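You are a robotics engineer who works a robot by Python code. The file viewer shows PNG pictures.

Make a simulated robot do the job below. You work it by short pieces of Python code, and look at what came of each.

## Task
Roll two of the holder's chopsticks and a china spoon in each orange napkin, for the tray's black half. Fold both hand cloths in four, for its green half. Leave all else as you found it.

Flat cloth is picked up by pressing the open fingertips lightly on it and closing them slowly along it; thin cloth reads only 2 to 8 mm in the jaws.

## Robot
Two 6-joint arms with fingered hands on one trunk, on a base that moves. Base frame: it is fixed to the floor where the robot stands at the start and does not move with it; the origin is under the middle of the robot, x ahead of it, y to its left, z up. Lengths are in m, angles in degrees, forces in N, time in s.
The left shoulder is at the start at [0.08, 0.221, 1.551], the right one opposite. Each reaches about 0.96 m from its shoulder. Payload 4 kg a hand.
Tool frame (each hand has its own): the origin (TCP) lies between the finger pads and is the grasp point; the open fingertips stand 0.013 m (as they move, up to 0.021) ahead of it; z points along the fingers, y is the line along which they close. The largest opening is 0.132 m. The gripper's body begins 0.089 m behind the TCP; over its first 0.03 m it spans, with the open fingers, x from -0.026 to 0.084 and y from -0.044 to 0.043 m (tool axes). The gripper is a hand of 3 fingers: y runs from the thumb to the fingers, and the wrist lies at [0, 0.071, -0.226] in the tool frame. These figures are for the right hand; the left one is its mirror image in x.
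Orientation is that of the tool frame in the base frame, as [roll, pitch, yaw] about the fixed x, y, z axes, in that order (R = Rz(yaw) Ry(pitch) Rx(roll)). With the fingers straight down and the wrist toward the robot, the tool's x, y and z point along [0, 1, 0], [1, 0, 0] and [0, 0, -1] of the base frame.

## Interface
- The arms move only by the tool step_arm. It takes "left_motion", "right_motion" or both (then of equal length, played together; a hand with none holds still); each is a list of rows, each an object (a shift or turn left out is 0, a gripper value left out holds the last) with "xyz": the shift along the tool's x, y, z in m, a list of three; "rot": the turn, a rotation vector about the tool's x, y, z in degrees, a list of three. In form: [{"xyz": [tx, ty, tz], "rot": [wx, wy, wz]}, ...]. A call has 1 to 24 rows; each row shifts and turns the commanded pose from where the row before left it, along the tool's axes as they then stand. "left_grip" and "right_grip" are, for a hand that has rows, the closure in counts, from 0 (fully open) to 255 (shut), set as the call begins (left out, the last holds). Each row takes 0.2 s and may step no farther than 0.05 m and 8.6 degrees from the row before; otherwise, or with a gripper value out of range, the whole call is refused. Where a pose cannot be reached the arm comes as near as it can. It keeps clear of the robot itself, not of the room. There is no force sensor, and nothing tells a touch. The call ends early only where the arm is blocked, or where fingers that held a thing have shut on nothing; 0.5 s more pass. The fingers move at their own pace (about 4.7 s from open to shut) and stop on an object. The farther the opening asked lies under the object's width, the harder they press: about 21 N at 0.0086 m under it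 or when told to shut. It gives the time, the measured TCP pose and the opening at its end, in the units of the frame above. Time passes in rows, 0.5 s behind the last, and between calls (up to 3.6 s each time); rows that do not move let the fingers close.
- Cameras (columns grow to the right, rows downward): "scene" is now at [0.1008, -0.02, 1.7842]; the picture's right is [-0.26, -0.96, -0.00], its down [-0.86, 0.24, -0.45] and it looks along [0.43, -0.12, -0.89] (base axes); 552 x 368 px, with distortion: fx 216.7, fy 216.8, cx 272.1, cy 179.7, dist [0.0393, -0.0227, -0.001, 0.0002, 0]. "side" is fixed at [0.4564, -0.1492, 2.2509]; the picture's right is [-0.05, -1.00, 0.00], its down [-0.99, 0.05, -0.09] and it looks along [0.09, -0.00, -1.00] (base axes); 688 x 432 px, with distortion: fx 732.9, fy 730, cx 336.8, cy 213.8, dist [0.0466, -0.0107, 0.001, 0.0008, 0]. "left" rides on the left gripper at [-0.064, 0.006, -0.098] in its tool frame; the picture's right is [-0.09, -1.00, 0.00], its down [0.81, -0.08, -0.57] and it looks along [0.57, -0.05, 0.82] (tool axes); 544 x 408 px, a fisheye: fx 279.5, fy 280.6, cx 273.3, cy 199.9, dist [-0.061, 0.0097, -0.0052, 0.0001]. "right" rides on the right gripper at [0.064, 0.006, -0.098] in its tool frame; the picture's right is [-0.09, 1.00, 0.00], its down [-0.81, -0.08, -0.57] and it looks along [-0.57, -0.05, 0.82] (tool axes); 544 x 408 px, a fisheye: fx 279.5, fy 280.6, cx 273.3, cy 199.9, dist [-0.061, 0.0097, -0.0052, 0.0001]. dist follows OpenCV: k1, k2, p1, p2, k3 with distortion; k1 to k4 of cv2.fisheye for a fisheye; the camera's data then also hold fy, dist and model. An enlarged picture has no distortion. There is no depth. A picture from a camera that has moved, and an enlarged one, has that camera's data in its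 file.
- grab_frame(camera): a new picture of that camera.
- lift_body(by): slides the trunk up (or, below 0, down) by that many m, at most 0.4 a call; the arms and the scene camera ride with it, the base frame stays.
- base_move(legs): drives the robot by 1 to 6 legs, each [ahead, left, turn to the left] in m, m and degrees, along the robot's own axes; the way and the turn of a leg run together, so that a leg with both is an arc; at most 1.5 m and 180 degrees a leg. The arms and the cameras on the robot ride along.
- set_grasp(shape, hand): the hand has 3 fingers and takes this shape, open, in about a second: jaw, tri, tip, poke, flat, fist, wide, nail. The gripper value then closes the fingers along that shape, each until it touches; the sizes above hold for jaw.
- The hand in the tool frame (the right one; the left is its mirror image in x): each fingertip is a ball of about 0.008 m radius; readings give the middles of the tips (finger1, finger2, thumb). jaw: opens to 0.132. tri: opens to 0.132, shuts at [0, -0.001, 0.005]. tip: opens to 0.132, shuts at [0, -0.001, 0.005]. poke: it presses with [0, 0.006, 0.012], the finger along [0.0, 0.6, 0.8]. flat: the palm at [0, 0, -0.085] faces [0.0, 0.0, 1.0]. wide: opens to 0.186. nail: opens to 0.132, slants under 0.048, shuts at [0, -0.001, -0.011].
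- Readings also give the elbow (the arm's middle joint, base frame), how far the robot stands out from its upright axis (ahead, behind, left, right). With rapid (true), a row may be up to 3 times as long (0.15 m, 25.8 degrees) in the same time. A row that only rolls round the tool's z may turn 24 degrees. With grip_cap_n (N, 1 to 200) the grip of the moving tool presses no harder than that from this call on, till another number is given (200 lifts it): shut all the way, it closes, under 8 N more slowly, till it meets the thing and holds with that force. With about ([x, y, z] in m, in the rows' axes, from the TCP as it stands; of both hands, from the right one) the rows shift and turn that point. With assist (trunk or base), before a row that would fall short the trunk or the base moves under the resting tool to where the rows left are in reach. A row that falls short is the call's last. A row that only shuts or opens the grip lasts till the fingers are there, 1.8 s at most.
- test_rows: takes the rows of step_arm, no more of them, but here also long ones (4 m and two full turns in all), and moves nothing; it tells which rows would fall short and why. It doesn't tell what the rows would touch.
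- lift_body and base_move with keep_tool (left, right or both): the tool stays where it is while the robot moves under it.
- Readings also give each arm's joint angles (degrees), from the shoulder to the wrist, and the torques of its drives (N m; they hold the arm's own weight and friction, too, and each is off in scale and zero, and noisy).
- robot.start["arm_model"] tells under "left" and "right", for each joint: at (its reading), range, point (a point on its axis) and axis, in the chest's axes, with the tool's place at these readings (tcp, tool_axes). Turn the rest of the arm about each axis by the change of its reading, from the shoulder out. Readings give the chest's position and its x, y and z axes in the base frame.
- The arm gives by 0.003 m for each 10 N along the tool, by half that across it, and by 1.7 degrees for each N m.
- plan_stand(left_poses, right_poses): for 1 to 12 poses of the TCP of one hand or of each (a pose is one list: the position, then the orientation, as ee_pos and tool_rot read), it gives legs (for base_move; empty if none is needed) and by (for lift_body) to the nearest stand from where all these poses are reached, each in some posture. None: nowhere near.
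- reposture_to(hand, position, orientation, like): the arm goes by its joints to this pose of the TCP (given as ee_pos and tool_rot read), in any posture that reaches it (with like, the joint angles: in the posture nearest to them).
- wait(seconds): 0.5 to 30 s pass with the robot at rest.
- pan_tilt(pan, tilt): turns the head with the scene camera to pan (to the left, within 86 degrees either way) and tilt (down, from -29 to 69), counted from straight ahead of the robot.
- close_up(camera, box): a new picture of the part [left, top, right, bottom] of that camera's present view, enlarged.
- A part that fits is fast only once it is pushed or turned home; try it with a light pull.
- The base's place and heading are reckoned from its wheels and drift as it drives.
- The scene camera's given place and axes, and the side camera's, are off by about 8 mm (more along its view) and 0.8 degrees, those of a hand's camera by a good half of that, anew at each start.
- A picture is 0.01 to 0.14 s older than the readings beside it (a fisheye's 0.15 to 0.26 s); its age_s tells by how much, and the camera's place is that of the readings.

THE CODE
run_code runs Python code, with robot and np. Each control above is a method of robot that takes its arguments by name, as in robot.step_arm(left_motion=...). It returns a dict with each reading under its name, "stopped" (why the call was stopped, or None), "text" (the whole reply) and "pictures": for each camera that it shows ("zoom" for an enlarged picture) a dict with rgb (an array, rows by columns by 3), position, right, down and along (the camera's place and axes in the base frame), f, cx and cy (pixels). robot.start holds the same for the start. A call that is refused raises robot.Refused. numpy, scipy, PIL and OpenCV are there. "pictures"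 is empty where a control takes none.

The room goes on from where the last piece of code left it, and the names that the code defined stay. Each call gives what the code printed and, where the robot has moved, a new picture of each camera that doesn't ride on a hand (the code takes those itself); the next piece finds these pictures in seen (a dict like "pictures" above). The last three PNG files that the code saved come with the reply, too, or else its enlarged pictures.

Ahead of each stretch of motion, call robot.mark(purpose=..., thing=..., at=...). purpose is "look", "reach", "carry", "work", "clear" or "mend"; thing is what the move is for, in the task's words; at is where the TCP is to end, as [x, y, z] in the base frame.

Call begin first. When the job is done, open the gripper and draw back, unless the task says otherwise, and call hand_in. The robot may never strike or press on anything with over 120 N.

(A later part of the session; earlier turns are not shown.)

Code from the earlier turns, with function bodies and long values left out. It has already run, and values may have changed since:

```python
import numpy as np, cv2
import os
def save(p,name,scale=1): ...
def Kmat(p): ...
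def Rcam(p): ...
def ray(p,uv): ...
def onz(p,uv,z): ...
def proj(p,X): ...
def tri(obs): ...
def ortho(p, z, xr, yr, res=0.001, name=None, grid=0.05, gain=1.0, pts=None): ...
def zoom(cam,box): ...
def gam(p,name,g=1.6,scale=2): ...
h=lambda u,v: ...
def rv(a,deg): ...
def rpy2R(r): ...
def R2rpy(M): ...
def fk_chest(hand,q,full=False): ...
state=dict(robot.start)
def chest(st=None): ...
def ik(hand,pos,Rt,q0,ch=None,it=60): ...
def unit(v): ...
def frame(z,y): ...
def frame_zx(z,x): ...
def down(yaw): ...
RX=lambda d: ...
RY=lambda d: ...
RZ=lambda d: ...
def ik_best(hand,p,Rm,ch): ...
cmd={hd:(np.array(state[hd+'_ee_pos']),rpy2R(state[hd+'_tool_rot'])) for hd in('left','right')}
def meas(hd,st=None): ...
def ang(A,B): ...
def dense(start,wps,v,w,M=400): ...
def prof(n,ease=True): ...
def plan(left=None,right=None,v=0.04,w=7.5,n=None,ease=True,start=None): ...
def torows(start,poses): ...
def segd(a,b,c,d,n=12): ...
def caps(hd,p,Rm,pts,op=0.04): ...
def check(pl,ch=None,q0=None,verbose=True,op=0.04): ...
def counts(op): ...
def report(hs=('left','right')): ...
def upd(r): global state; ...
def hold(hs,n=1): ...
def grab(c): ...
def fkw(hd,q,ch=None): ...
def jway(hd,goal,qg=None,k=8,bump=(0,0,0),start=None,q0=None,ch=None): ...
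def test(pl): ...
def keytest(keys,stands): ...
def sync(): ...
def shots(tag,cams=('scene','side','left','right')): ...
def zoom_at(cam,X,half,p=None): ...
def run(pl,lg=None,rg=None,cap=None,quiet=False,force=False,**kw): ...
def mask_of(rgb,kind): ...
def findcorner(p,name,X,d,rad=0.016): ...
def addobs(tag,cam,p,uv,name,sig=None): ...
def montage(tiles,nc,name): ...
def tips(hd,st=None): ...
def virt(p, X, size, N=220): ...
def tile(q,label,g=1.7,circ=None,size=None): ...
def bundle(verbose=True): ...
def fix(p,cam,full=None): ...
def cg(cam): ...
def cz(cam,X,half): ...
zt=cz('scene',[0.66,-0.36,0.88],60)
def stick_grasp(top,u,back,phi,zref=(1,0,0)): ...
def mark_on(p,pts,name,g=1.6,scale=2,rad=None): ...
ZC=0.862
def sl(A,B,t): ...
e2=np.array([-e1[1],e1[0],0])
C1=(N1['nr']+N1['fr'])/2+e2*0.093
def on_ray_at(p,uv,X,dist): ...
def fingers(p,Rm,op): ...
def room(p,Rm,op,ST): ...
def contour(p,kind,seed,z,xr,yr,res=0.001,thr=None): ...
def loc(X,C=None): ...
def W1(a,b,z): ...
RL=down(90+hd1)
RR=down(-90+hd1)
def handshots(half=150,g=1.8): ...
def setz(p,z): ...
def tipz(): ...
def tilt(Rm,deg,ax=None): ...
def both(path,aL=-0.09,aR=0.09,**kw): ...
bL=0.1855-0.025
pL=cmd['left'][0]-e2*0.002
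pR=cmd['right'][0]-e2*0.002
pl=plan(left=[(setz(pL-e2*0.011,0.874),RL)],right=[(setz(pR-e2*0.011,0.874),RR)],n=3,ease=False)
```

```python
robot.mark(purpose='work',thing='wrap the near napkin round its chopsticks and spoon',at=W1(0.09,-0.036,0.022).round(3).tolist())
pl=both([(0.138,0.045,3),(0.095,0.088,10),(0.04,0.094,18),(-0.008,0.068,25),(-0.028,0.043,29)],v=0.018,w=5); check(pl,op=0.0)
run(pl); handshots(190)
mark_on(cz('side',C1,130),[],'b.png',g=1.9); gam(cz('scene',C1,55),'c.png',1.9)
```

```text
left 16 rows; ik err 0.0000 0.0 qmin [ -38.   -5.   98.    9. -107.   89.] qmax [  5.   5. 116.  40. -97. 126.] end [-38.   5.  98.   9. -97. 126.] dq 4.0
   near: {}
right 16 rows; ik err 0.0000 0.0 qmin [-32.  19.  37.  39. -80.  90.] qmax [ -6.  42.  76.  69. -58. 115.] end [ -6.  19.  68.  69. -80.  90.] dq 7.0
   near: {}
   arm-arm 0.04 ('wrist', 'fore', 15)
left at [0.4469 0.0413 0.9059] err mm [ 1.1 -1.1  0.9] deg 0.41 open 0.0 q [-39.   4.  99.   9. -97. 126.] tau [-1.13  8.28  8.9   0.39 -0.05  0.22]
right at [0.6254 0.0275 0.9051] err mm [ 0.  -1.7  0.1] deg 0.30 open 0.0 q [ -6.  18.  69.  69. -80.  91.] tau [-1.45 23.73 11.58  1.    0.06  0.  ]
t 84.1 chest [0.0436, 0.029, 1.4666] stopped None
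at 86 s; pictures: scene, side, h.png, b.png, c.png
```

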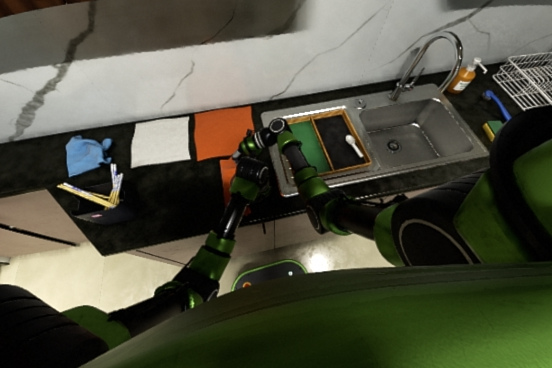

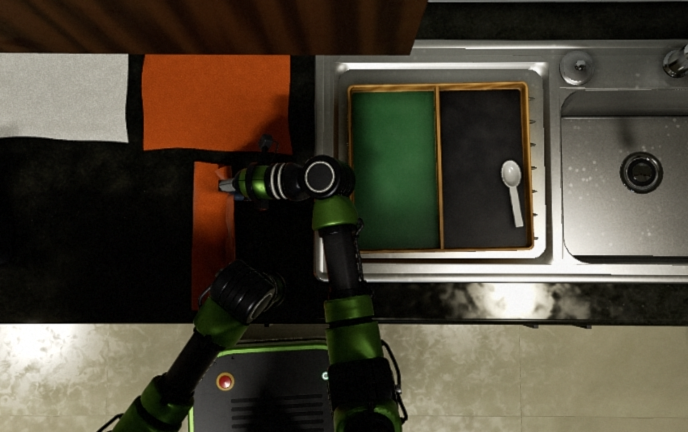

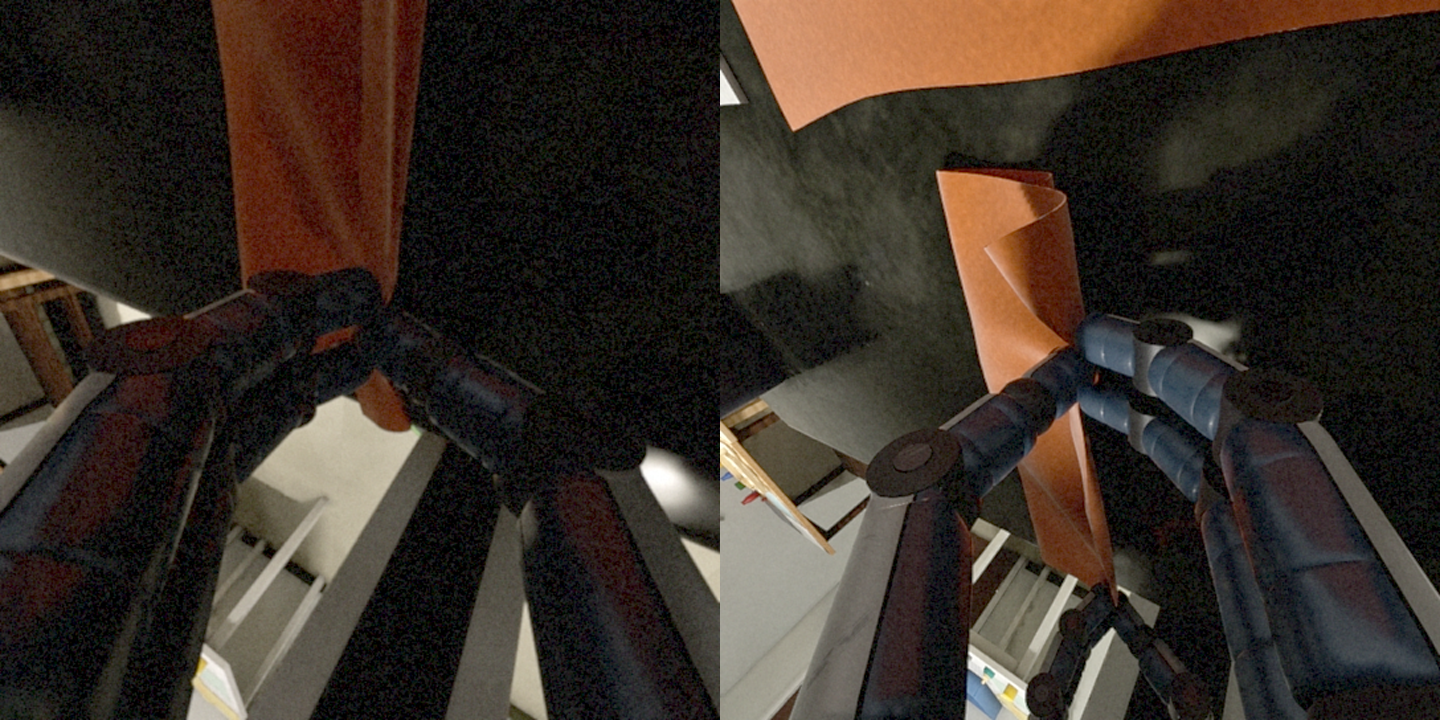

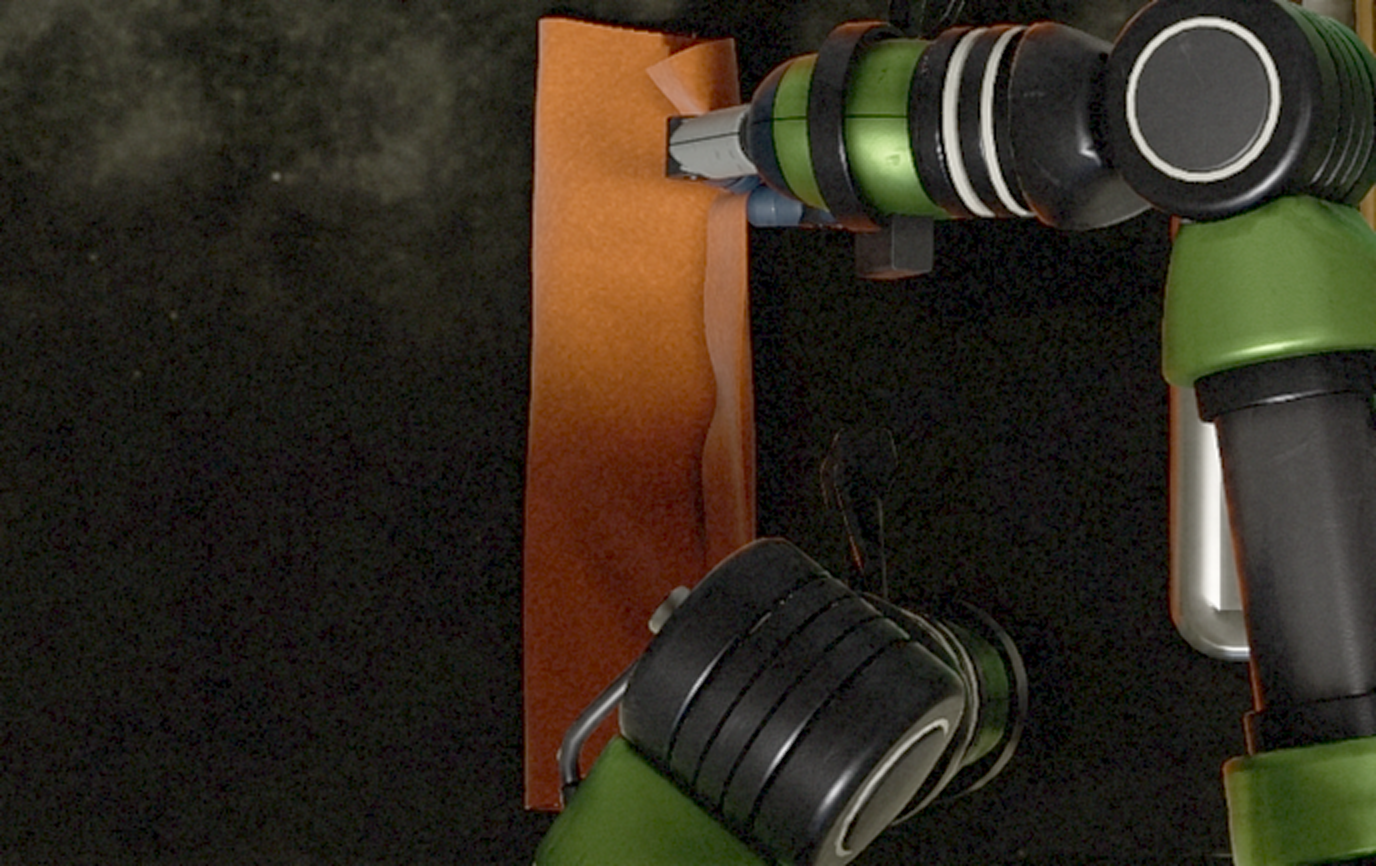

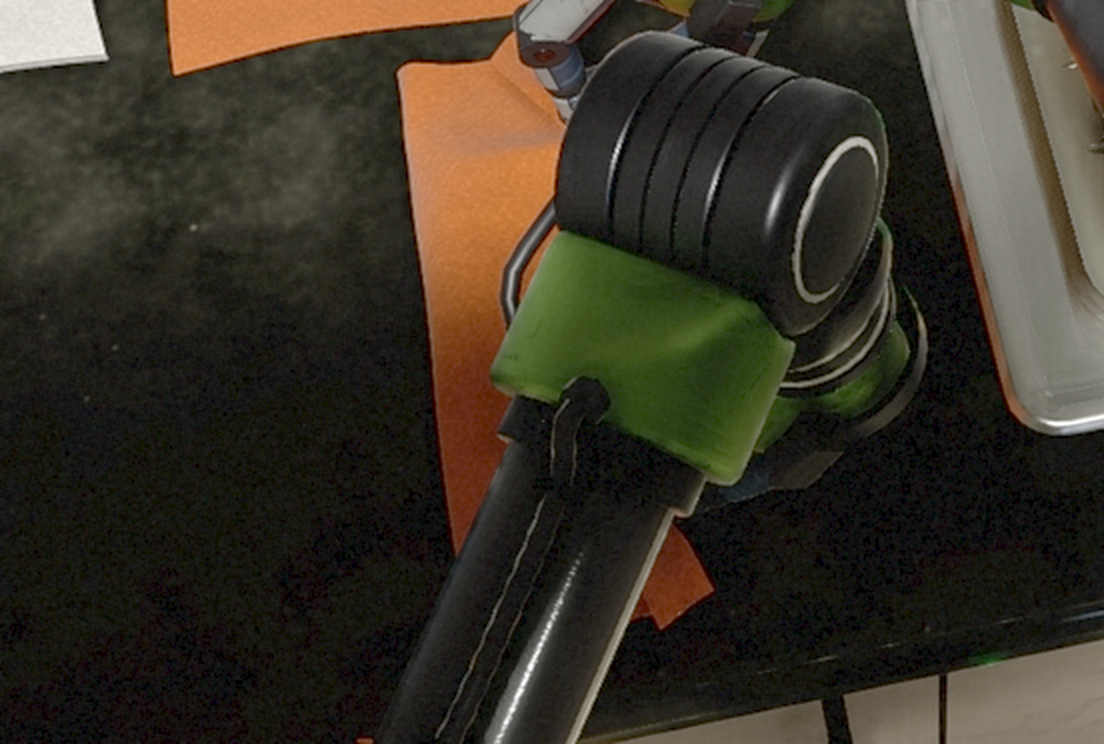

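```python
pl=both([(-0.040,0.035,31),(-0.048,0.027,32)],v=0.007,w=4); run(pl)
mark_on(cz('side',C1,130),[],'a.png',g=1.9)
run(hold(['left','right']),lg=counts(0.03),rg=counts(0.03))
handshots(190); mark_on(cz('side',C1,130),[],'b.png',g=1.9)
```

```text
left at [0.4456 0.0216 0.8893] err mm [ 1.2 -0.8  0.3] deg 0.33 open 0.0 q [-42.   7.  92.   6. -94. 129.] tau [-0.72  8.82  9.35  0.27 -0.12  0.26]
right at [0.6242 0.0078 0.8883] err mm [ 0.3 -1.5 -0.7] deg 0.52 open 0.0 q [ -2.  19.  64.  73. -82.  85.] tau [-0.74 22.93 11.9   1.25 -0.17 -0.12]
t 91.7 chest [0.0437, 0.0286, 1.4666] stopped None
left at [0.4446 0.023  0.8895] err mm [0.2 0.6 0.5] deg 0.33 open 0.0316 q [-42.   7.  93.   6. -94. 129.] tau [-0.16  9.9   8.58  0.02  0.21 -0.05]
right at [0.6243 0.0087 0.8888] err mm [ 0.4 -0.6 -0.2] deg 0.35 open 0.0319 q [ -2.  19.  64.  73. -82.  85.] tau [-1.380e+00  2.100e+01  1.098e+01  1.040e+00 -5.500e-01  2.000e-02]
t 94.9 chest [0.0436, 0.0289, 1.4666] stopped None
at 95 s; pictures: scene, side, a.png, h.png, b.png
```

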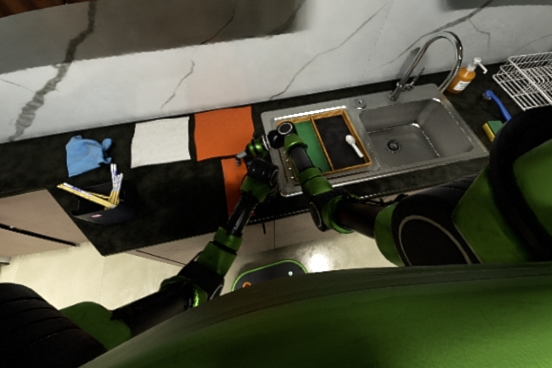

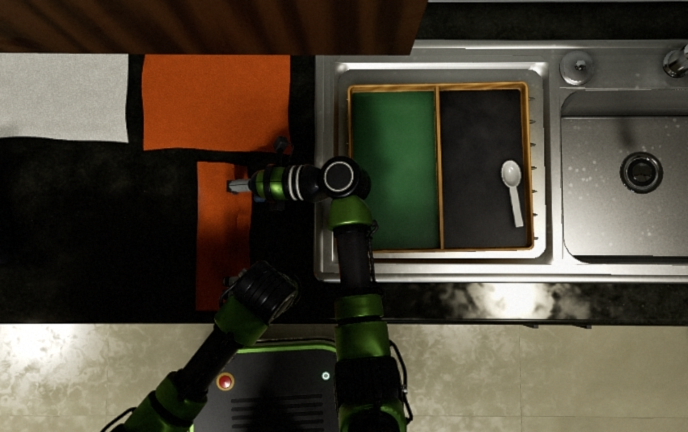

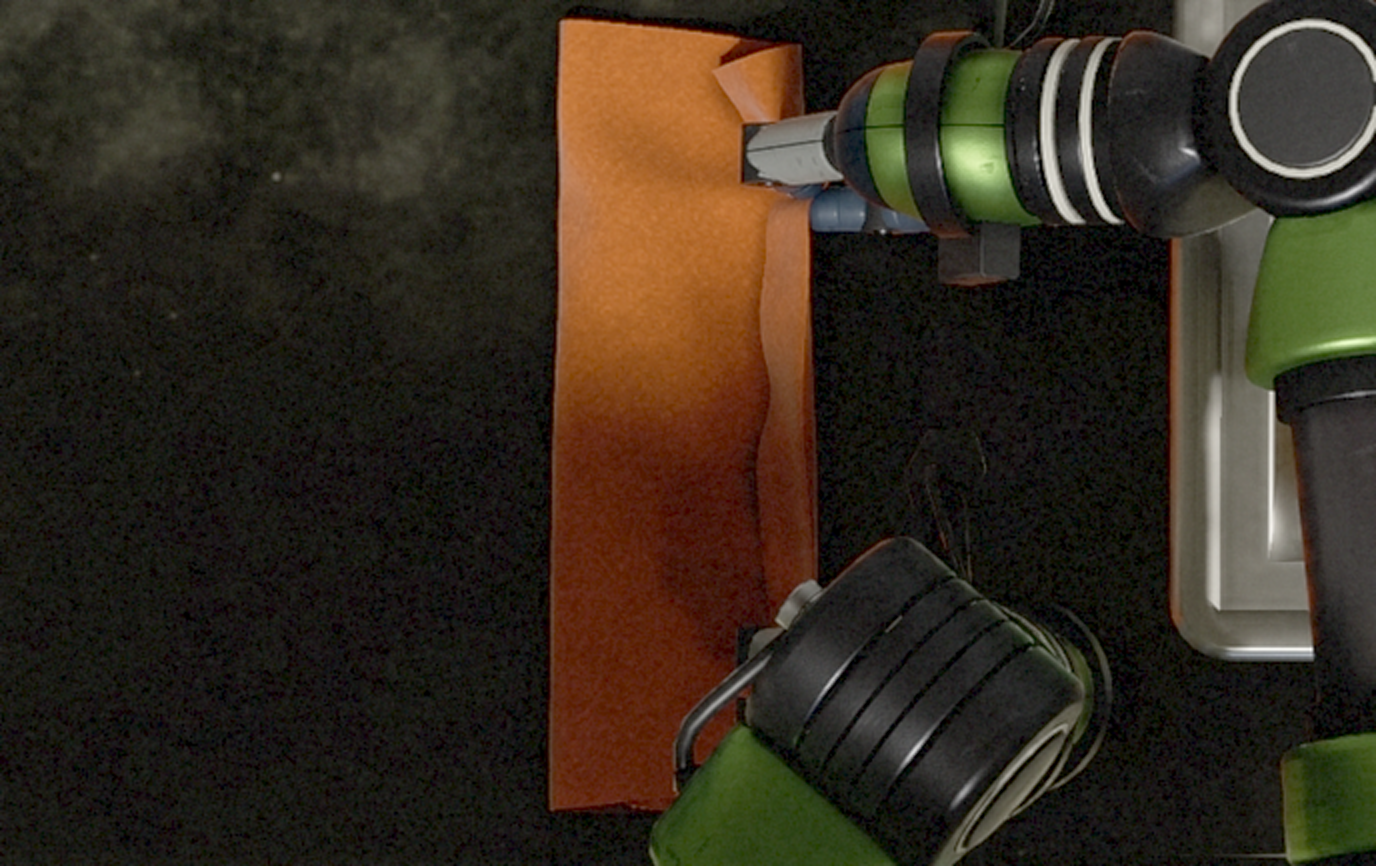

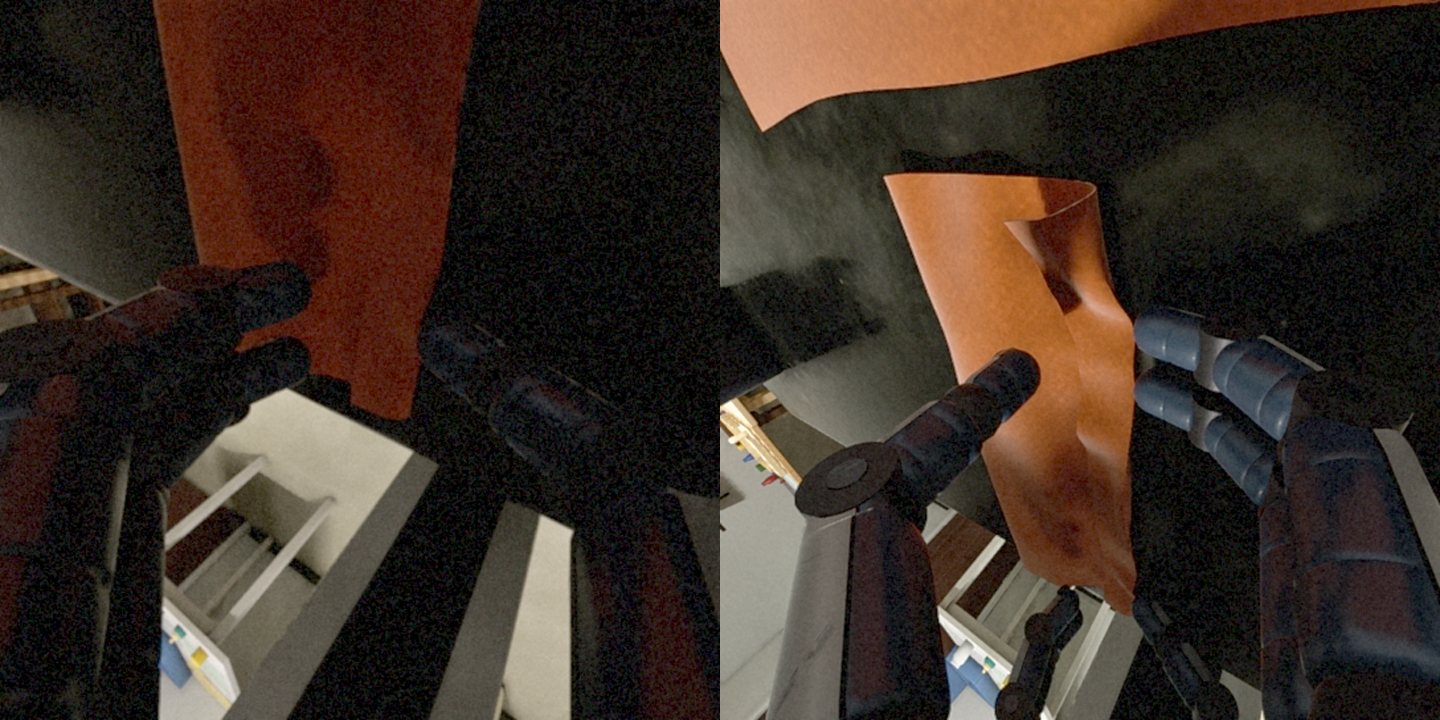

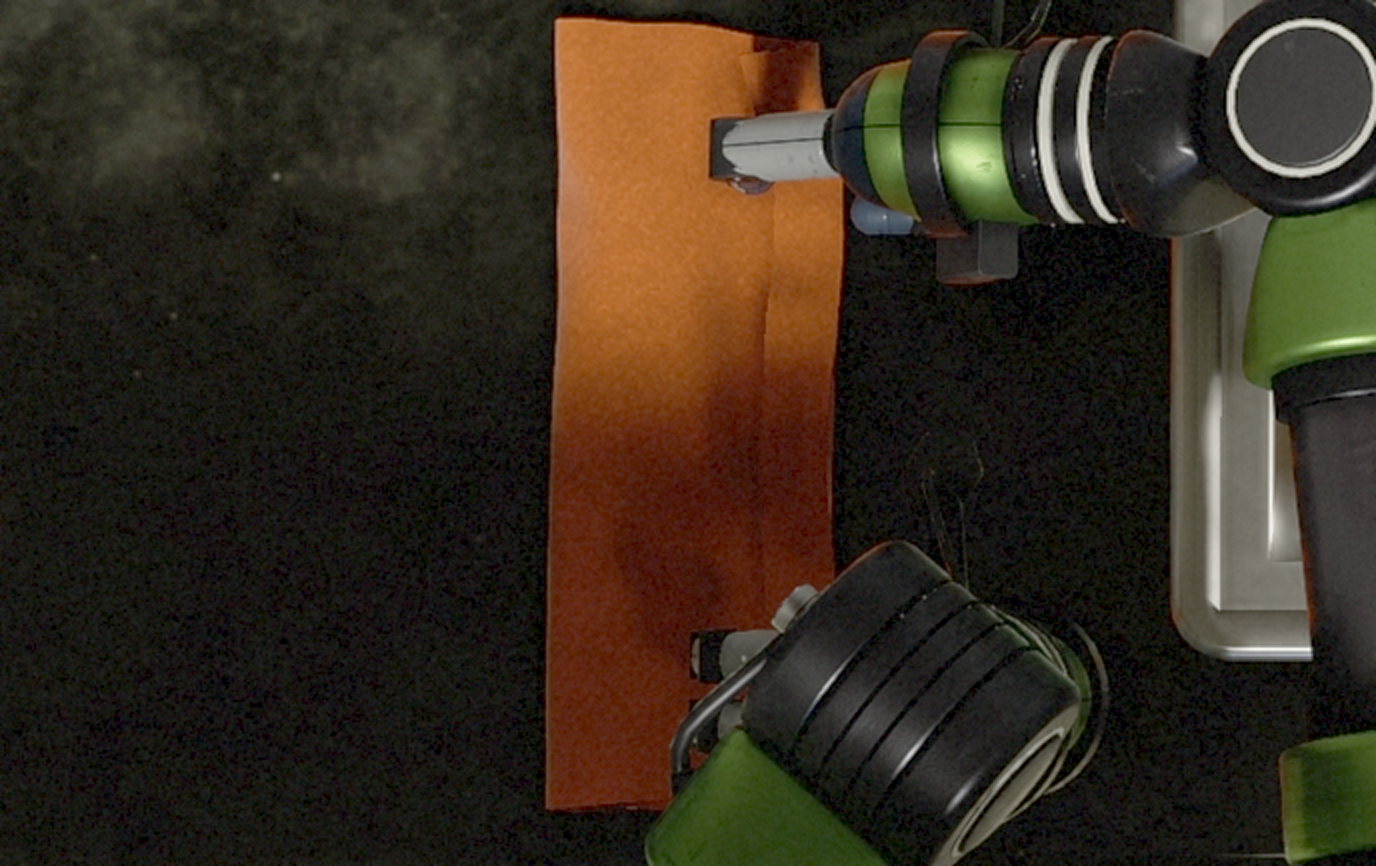

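```python
sync()
bm=0.017
robot.mark(purpose='reach',thing='the first roll, by its middle',at=W1(0,bm,0.015).round(3).tolist())
parkL=np.array([0.50,0.27,0.96])
wl=[(W1(-0.09,-0.055,0.06),tilt(RL,28)),(W1(-0.085,0.04,0.10),tilt(RL,12)),(parkL,tilt(RL,6))]
wr=[(W1(0.09,-0.055,0.06),tilt(RR,27)),(W1(0.08,-0.03,0.085),tilt(RR,14)),(W1(0.03,0.01,0.075),tilt(RR,3)),(W1(0.0,bm,0.06),RR)]
pl=plan(left=wl,right=wr,n=14); check(pl,op=0.06)
run(pl,rg=counts(0.066))
p,Rm=meas('right'); mark_on(cz('right',W1(0,bm,0),200),[],'a.png',g=1.8)
mark_on(cz('left',W1(0,bm,0),150),[],'b.png',g=2)
zt=cz('side',[0.645,-0.35,0.88],135); ortho(zt,0.867,(0.46,0.84),(-0.56,-0.15),res=0.0004,name='c.png',gain=1.5,grid=0.02)
```

```text
left 14 rows; ik err 0.0053 1.4 qmin [ -42.   -2.   94.    7. -115.   92.] qmax [ 10.   8. 116.  37. -96. 129.] end [  10.    3.  109.   37. -115.   92.] dq 6.0
   near: {}
right 14 rows; ik err 0.0000 0.0 qmin [-26.  13.  65.  34. -84.  87.] qmax [ -2.  19.  90.  72. -82. 121.] end [-26.  13.  90.  34. -82. 121.] dq 5.0
   near: {}
   arm-arm 0.029 ('wrist', 'fore', 0)
Traceback (most recent call last):
  File "code53", line 9, in <module>
    run(pl,rg=counts(0.066))
    ~~~^^^^^^^^^^^^^^^^^^^^^
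  File "code17", line 9, in run
    if 'every row is in reach' not in t and not force: raise RuntimeError('not run: '+t[:700])
                                                       ^^^^^^^^^^^^^^^^^^^^^^^^^^^^^^^^^^^^^^^
RuntimeError: not run: left hand would fall short: row 13 (row 13: joint 5 at its end (1 is at the shoulder); short by 0.009 m and 0.0 degrees; the last pose is in reach with the trunk moved by 0.05 m; with assist the robot looks for a place from which the rows are in reach)
left fingertips at the last pose, as now bent (base frame): [[0.515, 0.292, 0.957], [0.491, 0.294, 0.957], [0.499, 0.246, 0.953]]
right fingertips at the last pose, as now bent (base frame): [[0.549, 0.057, 0.917], [0.525, 0.059, 0.917], [0.54, 0.106, 0.918]]
at 95 s; pictures: scene, side
```

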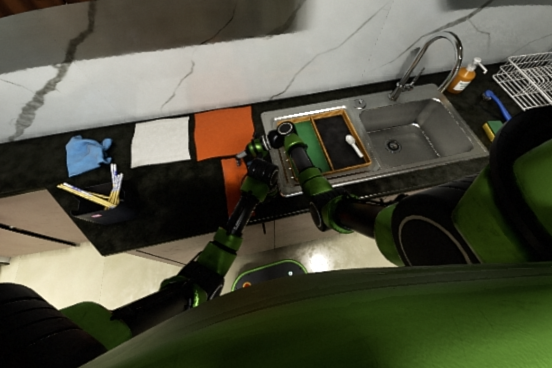

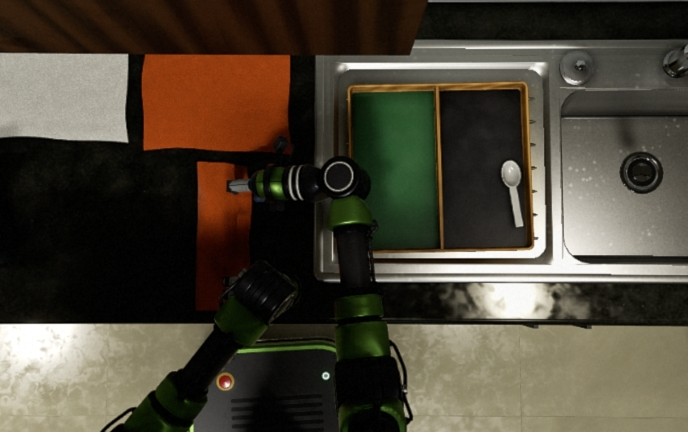

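```python
parkL=np.array([0.51,0.255,0.935])
wl=[(W1(-0.09,-0.055,0.06),tilt(RL,28)),(W1(-0.085,0.04,0.09),tilt(RL,12)),(parkL,RL)]
pl=plan(left=wl,right=wr,n=14); check(pl,op=0.06)
run(pl,rg=counts(0.066))
p,Rm=meas('right'); mark_on(cz('right',W1(0,bm,0),200),[],'a.png',g=1.8)
mark_on(cz('left',W1(0,bm,0),150),[],'b.png',g=2)
zt=cz('side',[0.645,-0.35,0.88],135); ortho(zt,0.867,(0.46,0.84),(-0.56,-0.15),res=0.0004,name='c.png',gain=1.5,grid=0.02)
```

```text
left 14 rows; ik err 0.0000 0.0 qmin [ -42.   -2.   94.    7. -113.   90.] qmax [ 11.   8. 114.  42. -96. 129.] end [  11.    4.  103.   42. -113.   90.] dq 6.0
   near: {}
right 14 rows; ik err 0.0000 0.0 qmin [-26.  13.  65.  34. -84.  87.] qmax [ -2.  19.  90.  72. -82. 121.] end [-26.  13.  90.  34. -82. 121.] dq 5.0
   near: {}
   arm-arm 0.029 ('wrist', 'fore', 0)
left at [0.511  0.2544 0.9343] err mm [ 1.  -0.6 -0.7] deg 0.20 open 0.0319 q [  11.    4.  104.   42. -113.   90.] tau [-0.55  9.67  8.97  0.56  0.2   0.06]
right at [0.5388 0.0804 0.9218] err mm [-0.1 -0.3 -0.2] deg 0.14 open 0.0651 q [-26.  12.  91.  34. -82. 122.] tau [-1.   18.84 11.79  0.65 -0.21  0.  ]
t 99.1 chest [0.0434, 0.0304, 1.4666] stopped None
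at 99 s; pictures: scene, side, a.png, b.png, c.png
```

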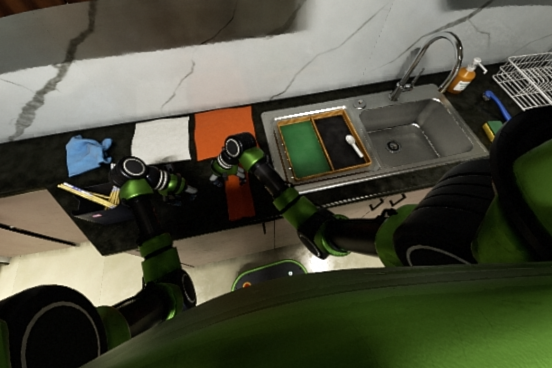

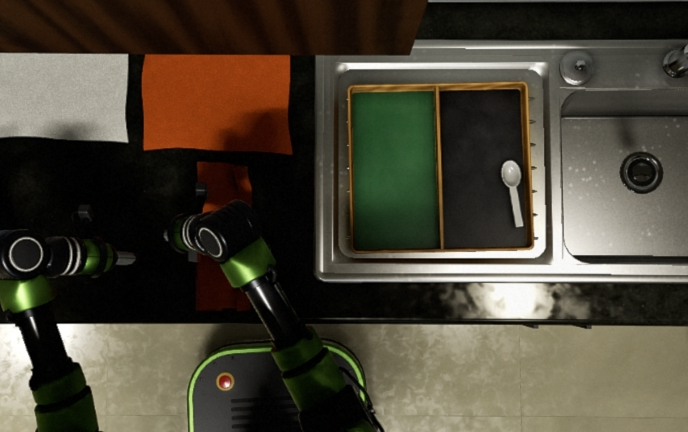

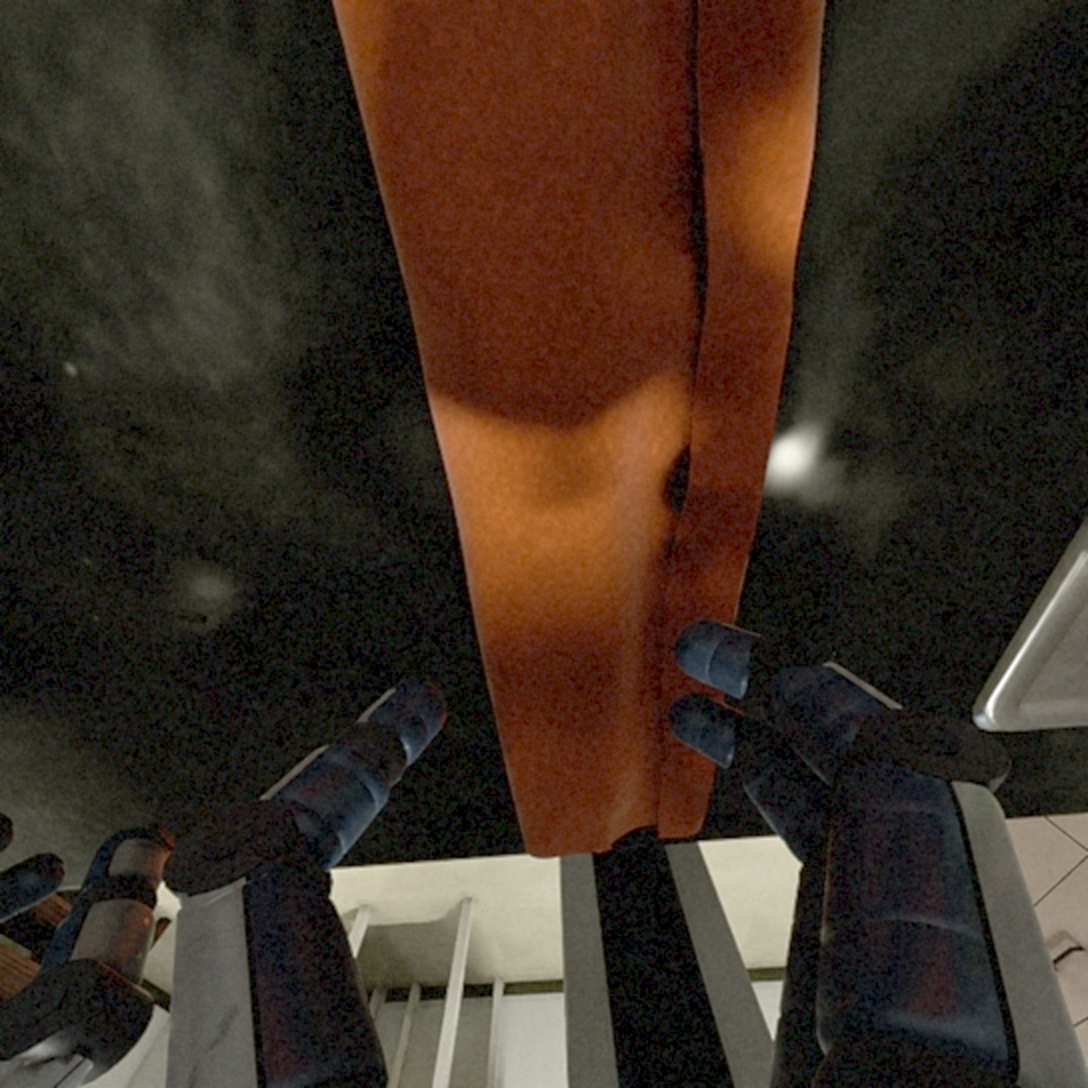

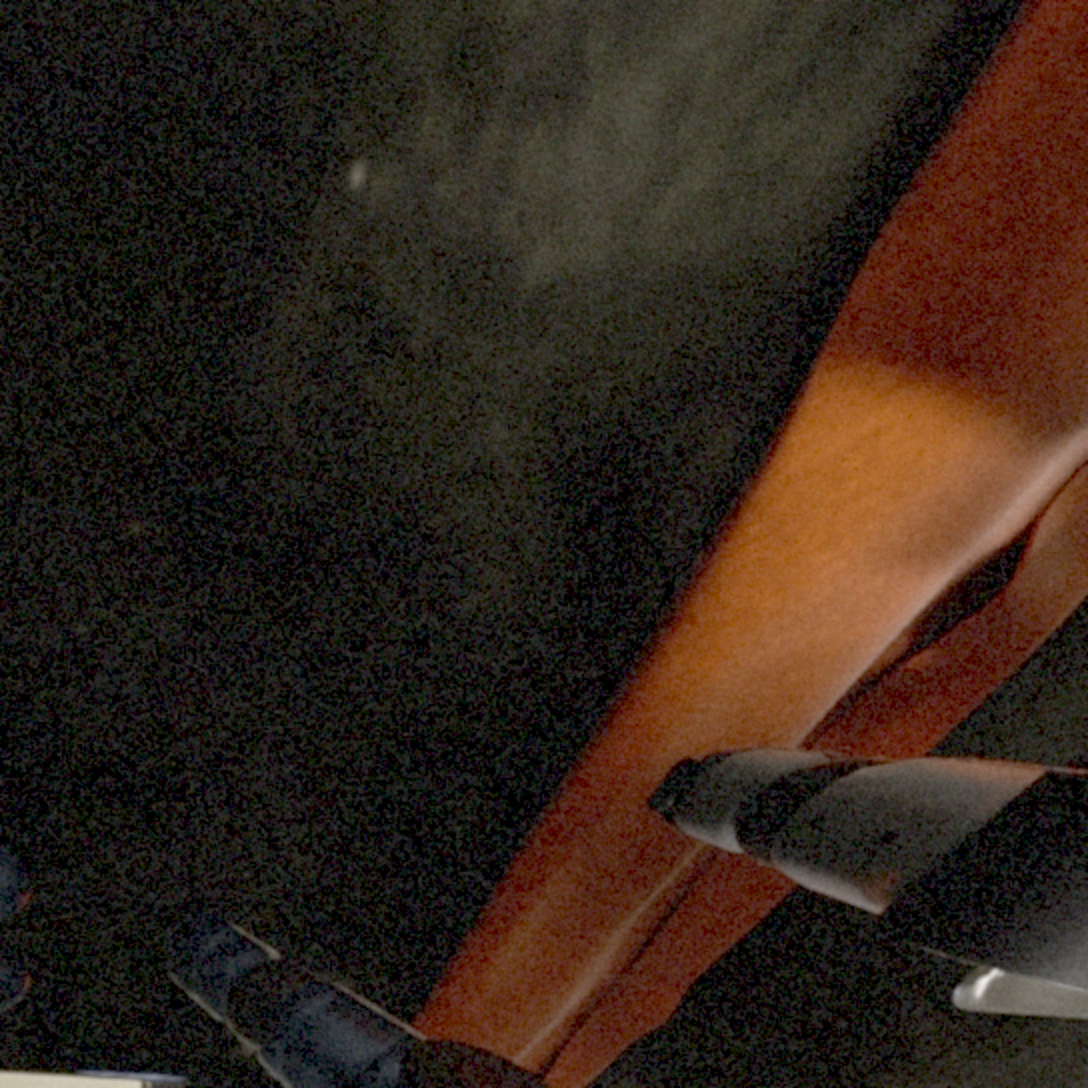

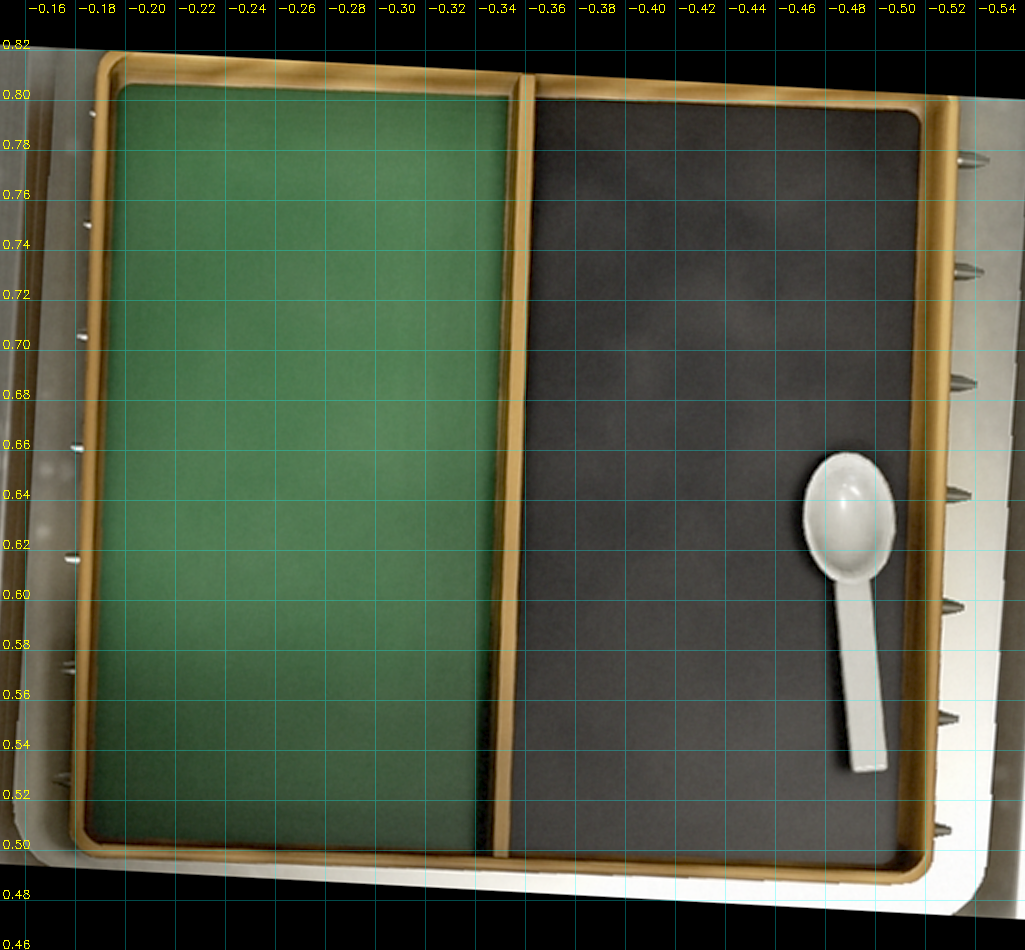

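```python
zr=cz('right',W1(0,bm,0),200)
for nme,uv,z in(('B side',(462,545),0.008),('hem edge',(675,540),0.003),('apex',(750,545),0.002),('shoulder',(625,540),0.014),('near end',(560,856),0.004)): print(nme,loc(onz(zr,h(*uv),ZC+z)).round(4))
im=ortho(zr,ZC+0.008,(0.38,0.70),(-0.02,0.14),res=0.0003,name='a.png',gain=1.8,grid=0.02)
```

```text
B side [0.0353 0.046 ]
hem edge [ 0.0289 -0.0285]
apex [ 0.0244 -0.0559]
shoulder [ 0.033  -0.0089]
near end [-0.1444  0.025 ]
at 99 s; pictures: a.png
```

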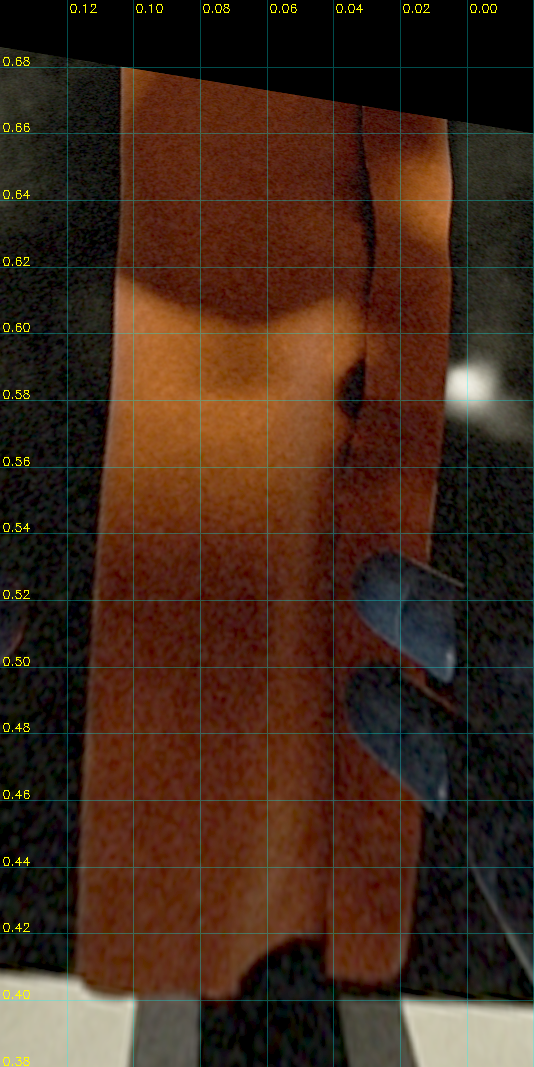

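```python
sync(); gb=W1(-0.003,0.0185,0.0158)
run(plan(right=[(gb+[0,0,0.015],RR),(gb,RR)],v=0.011))
mark_on(cz('right',gb,170),[],'a.png',g=1.8)
run(hold(['right'],2),rg=255,cap=12)
print(state['right_fingertips'])
mark_on(cz('right',gb,190),[],'b.png',g=1.8); mark_on(cz('side',C1,130),[],'c.png',g=1.9)
```

```text
right at [0.5355 0.0826 0.8776] err mm [-0.5  0.2 -0.2] deg 0.30 open 0.0651 q [-27.  11.  85.  34. -76. 118.] tau [-0.93 18.78 10.65  0.67  0.   -0.02]
t 100.7 chest [0.0434, 0.0304, 1.4666] stopped None
right at [0.5357 0.0826 0.8791] err mm [-0.3  0.2  1.3] deg 0.25 open 0.0127 q [-27.  11.  85.  34. -76. 118.] tau [-1.170e+00  1.694e+01  9.480e+00  3.300e-01 -2.400e-01 -1.000e-02]
t 104.3 chest [0.043, 0.0303, 1.4667] stopped None
[[0.0121, 0.0133, 0.0049], [-0.0121, 0.0132, 0.0045], [0.0002, -0.0159, 0.0036]]
at 106 s; pictures: scene, side, a.png, b.png, c.png
```

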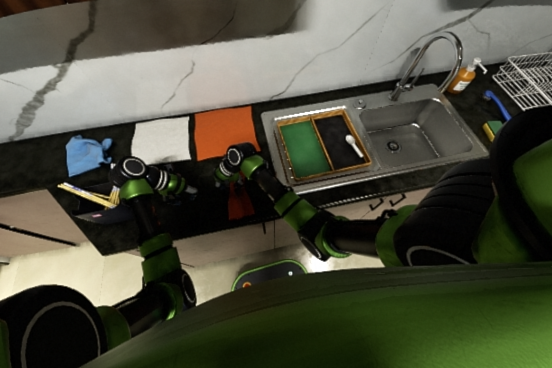

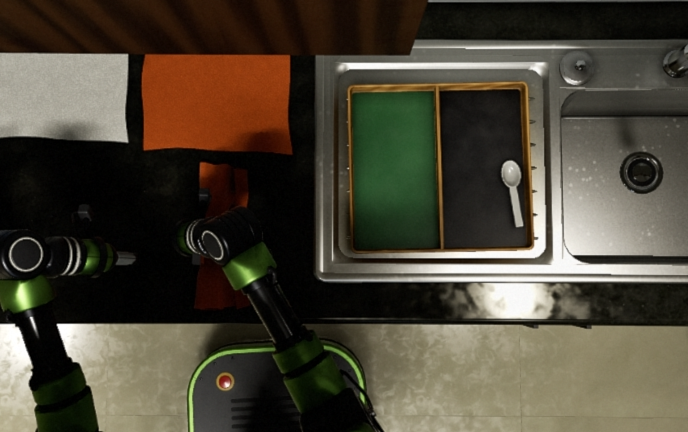

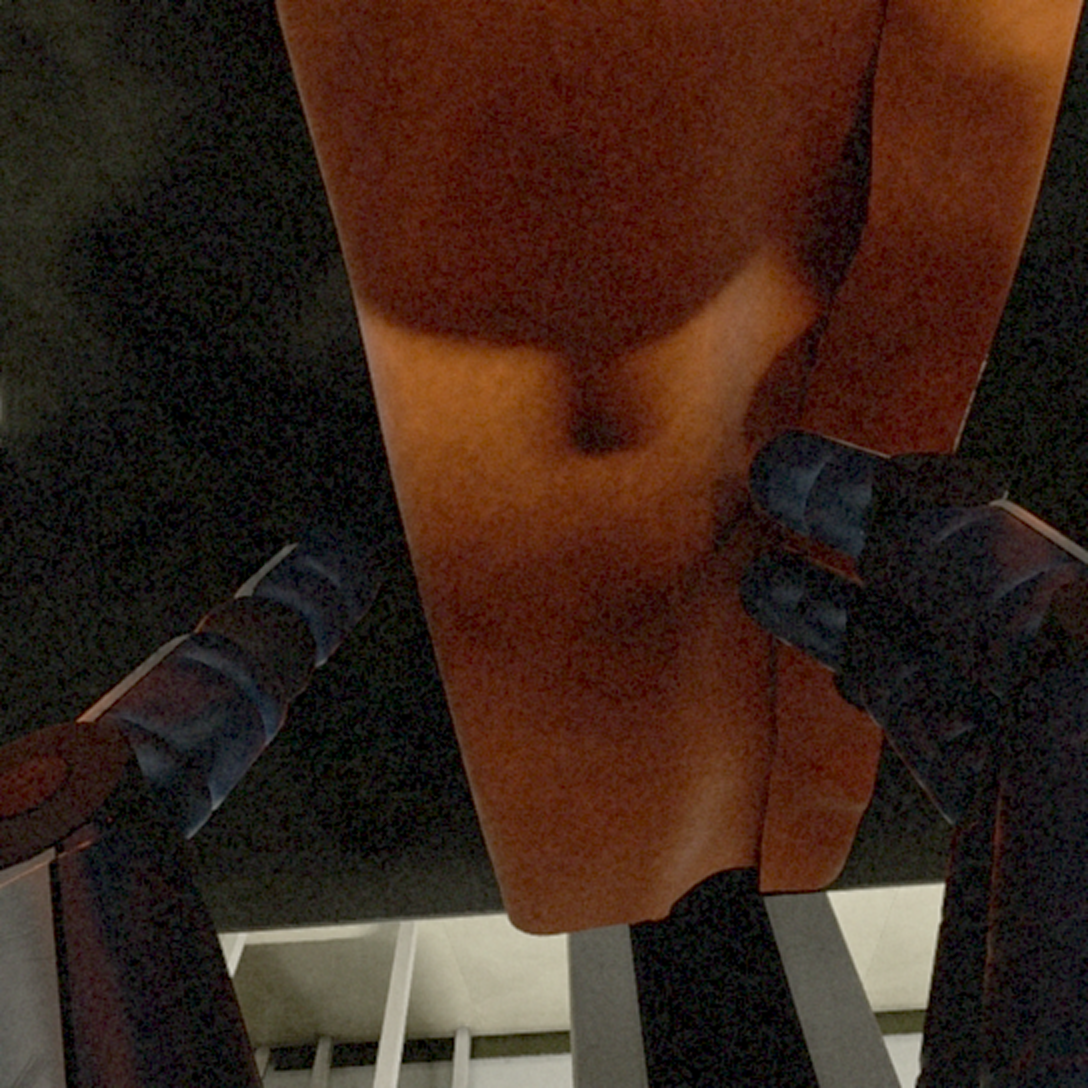

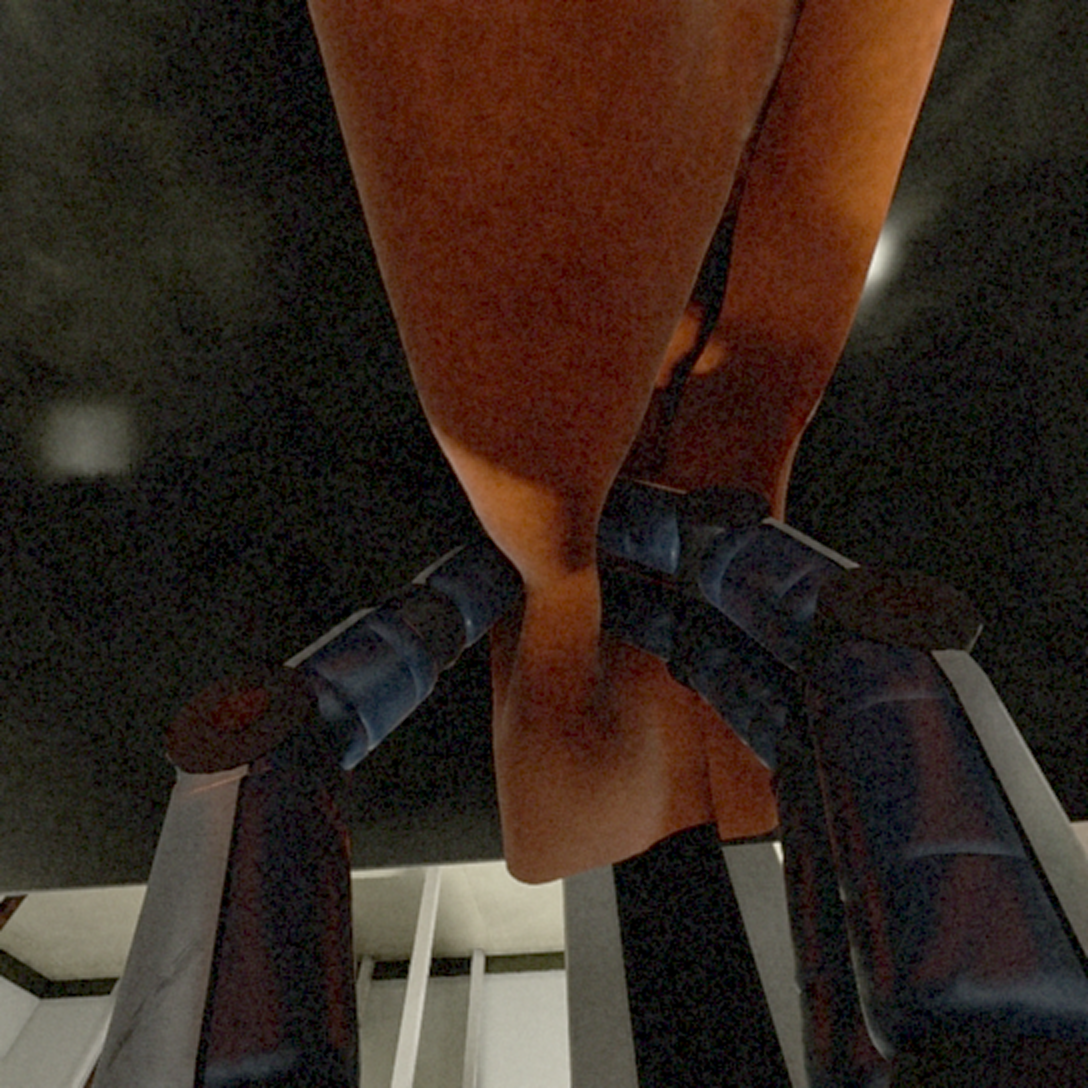

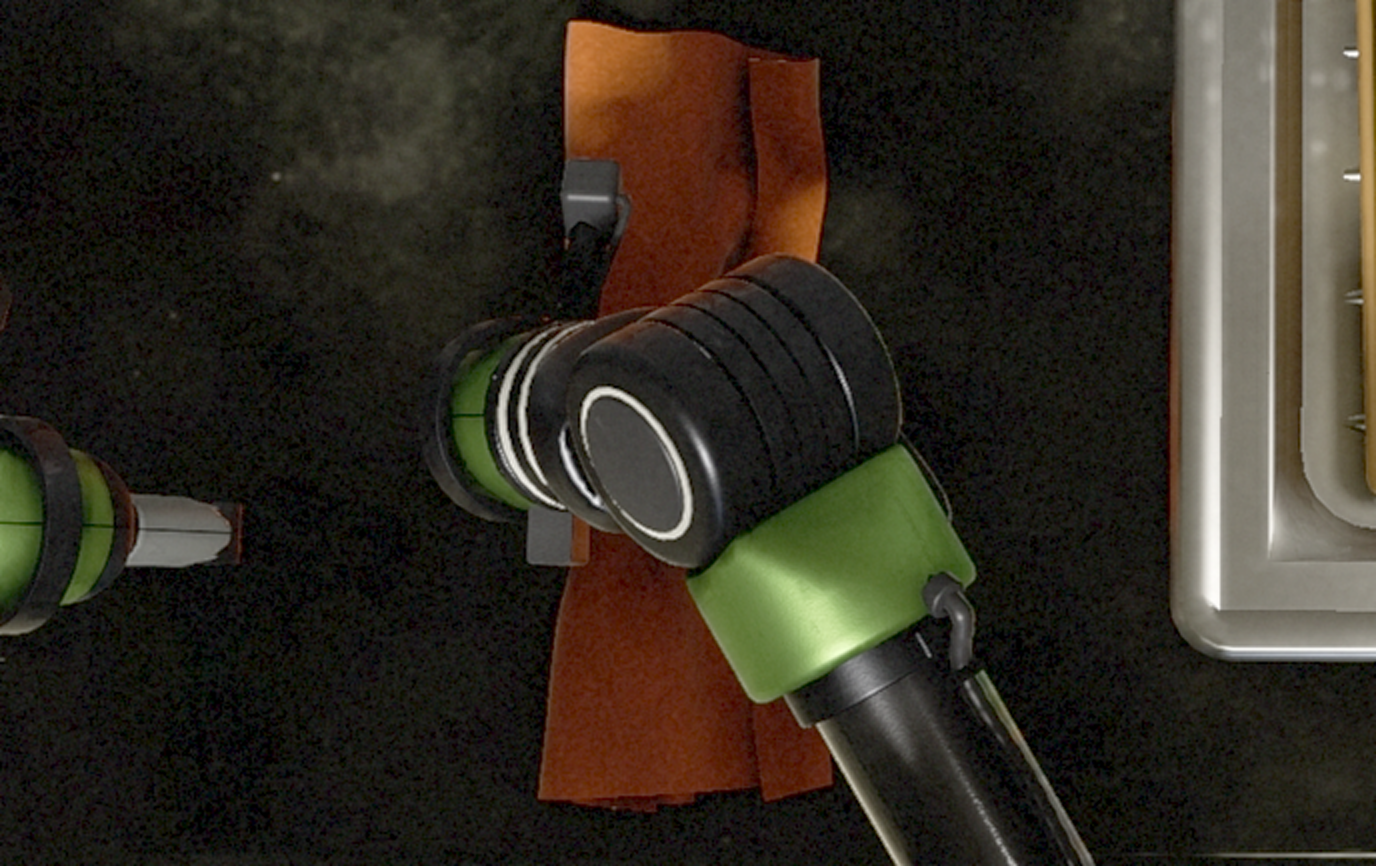

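```python
TB=np.array([0.647,-0.435,0.867]); t1=np.array([np.cos(np.radians(-2)),np.sin(np.radians(-2)),0]); t2=np.array([-t1[1],t1[0],0])
robot.mark(purpose='carry',thing='first roll to the tray\'s black half',at=(TB+t2*0.035+[0,0,0.02]).round(3).tolist())
run(plan(right=[(gb+[0,-0.004,0.03],RR),(gb+[0,-0.015,0.085],RR)],v=0.009))
p=meas('right')[0]
mark_on(cz('right',p,230),[],'a.png',g=1.8); mark_on(cz('left',p-[0,0,0.02],220),[],'b.png',g=2); gam(cz('scene',p,55),'c.png',1.9)
```

```text
right at [0.5358 0.0673 0.9625] err mm [-0.2 -0.1 -0.3] deg 0.35 open 0.0074 q [-25.  12.  98.  34. -88. 125.] tau [-8.800e-01  2.036e+01  1.111e+01  6.600e-01 -1.800e-01 -2.000e-02]
t 108.9 chest [0.0434, 0.0304, 1.4666] stopped None
at 110 s; pictures: scene, side, a.png, b.png, c.png
```

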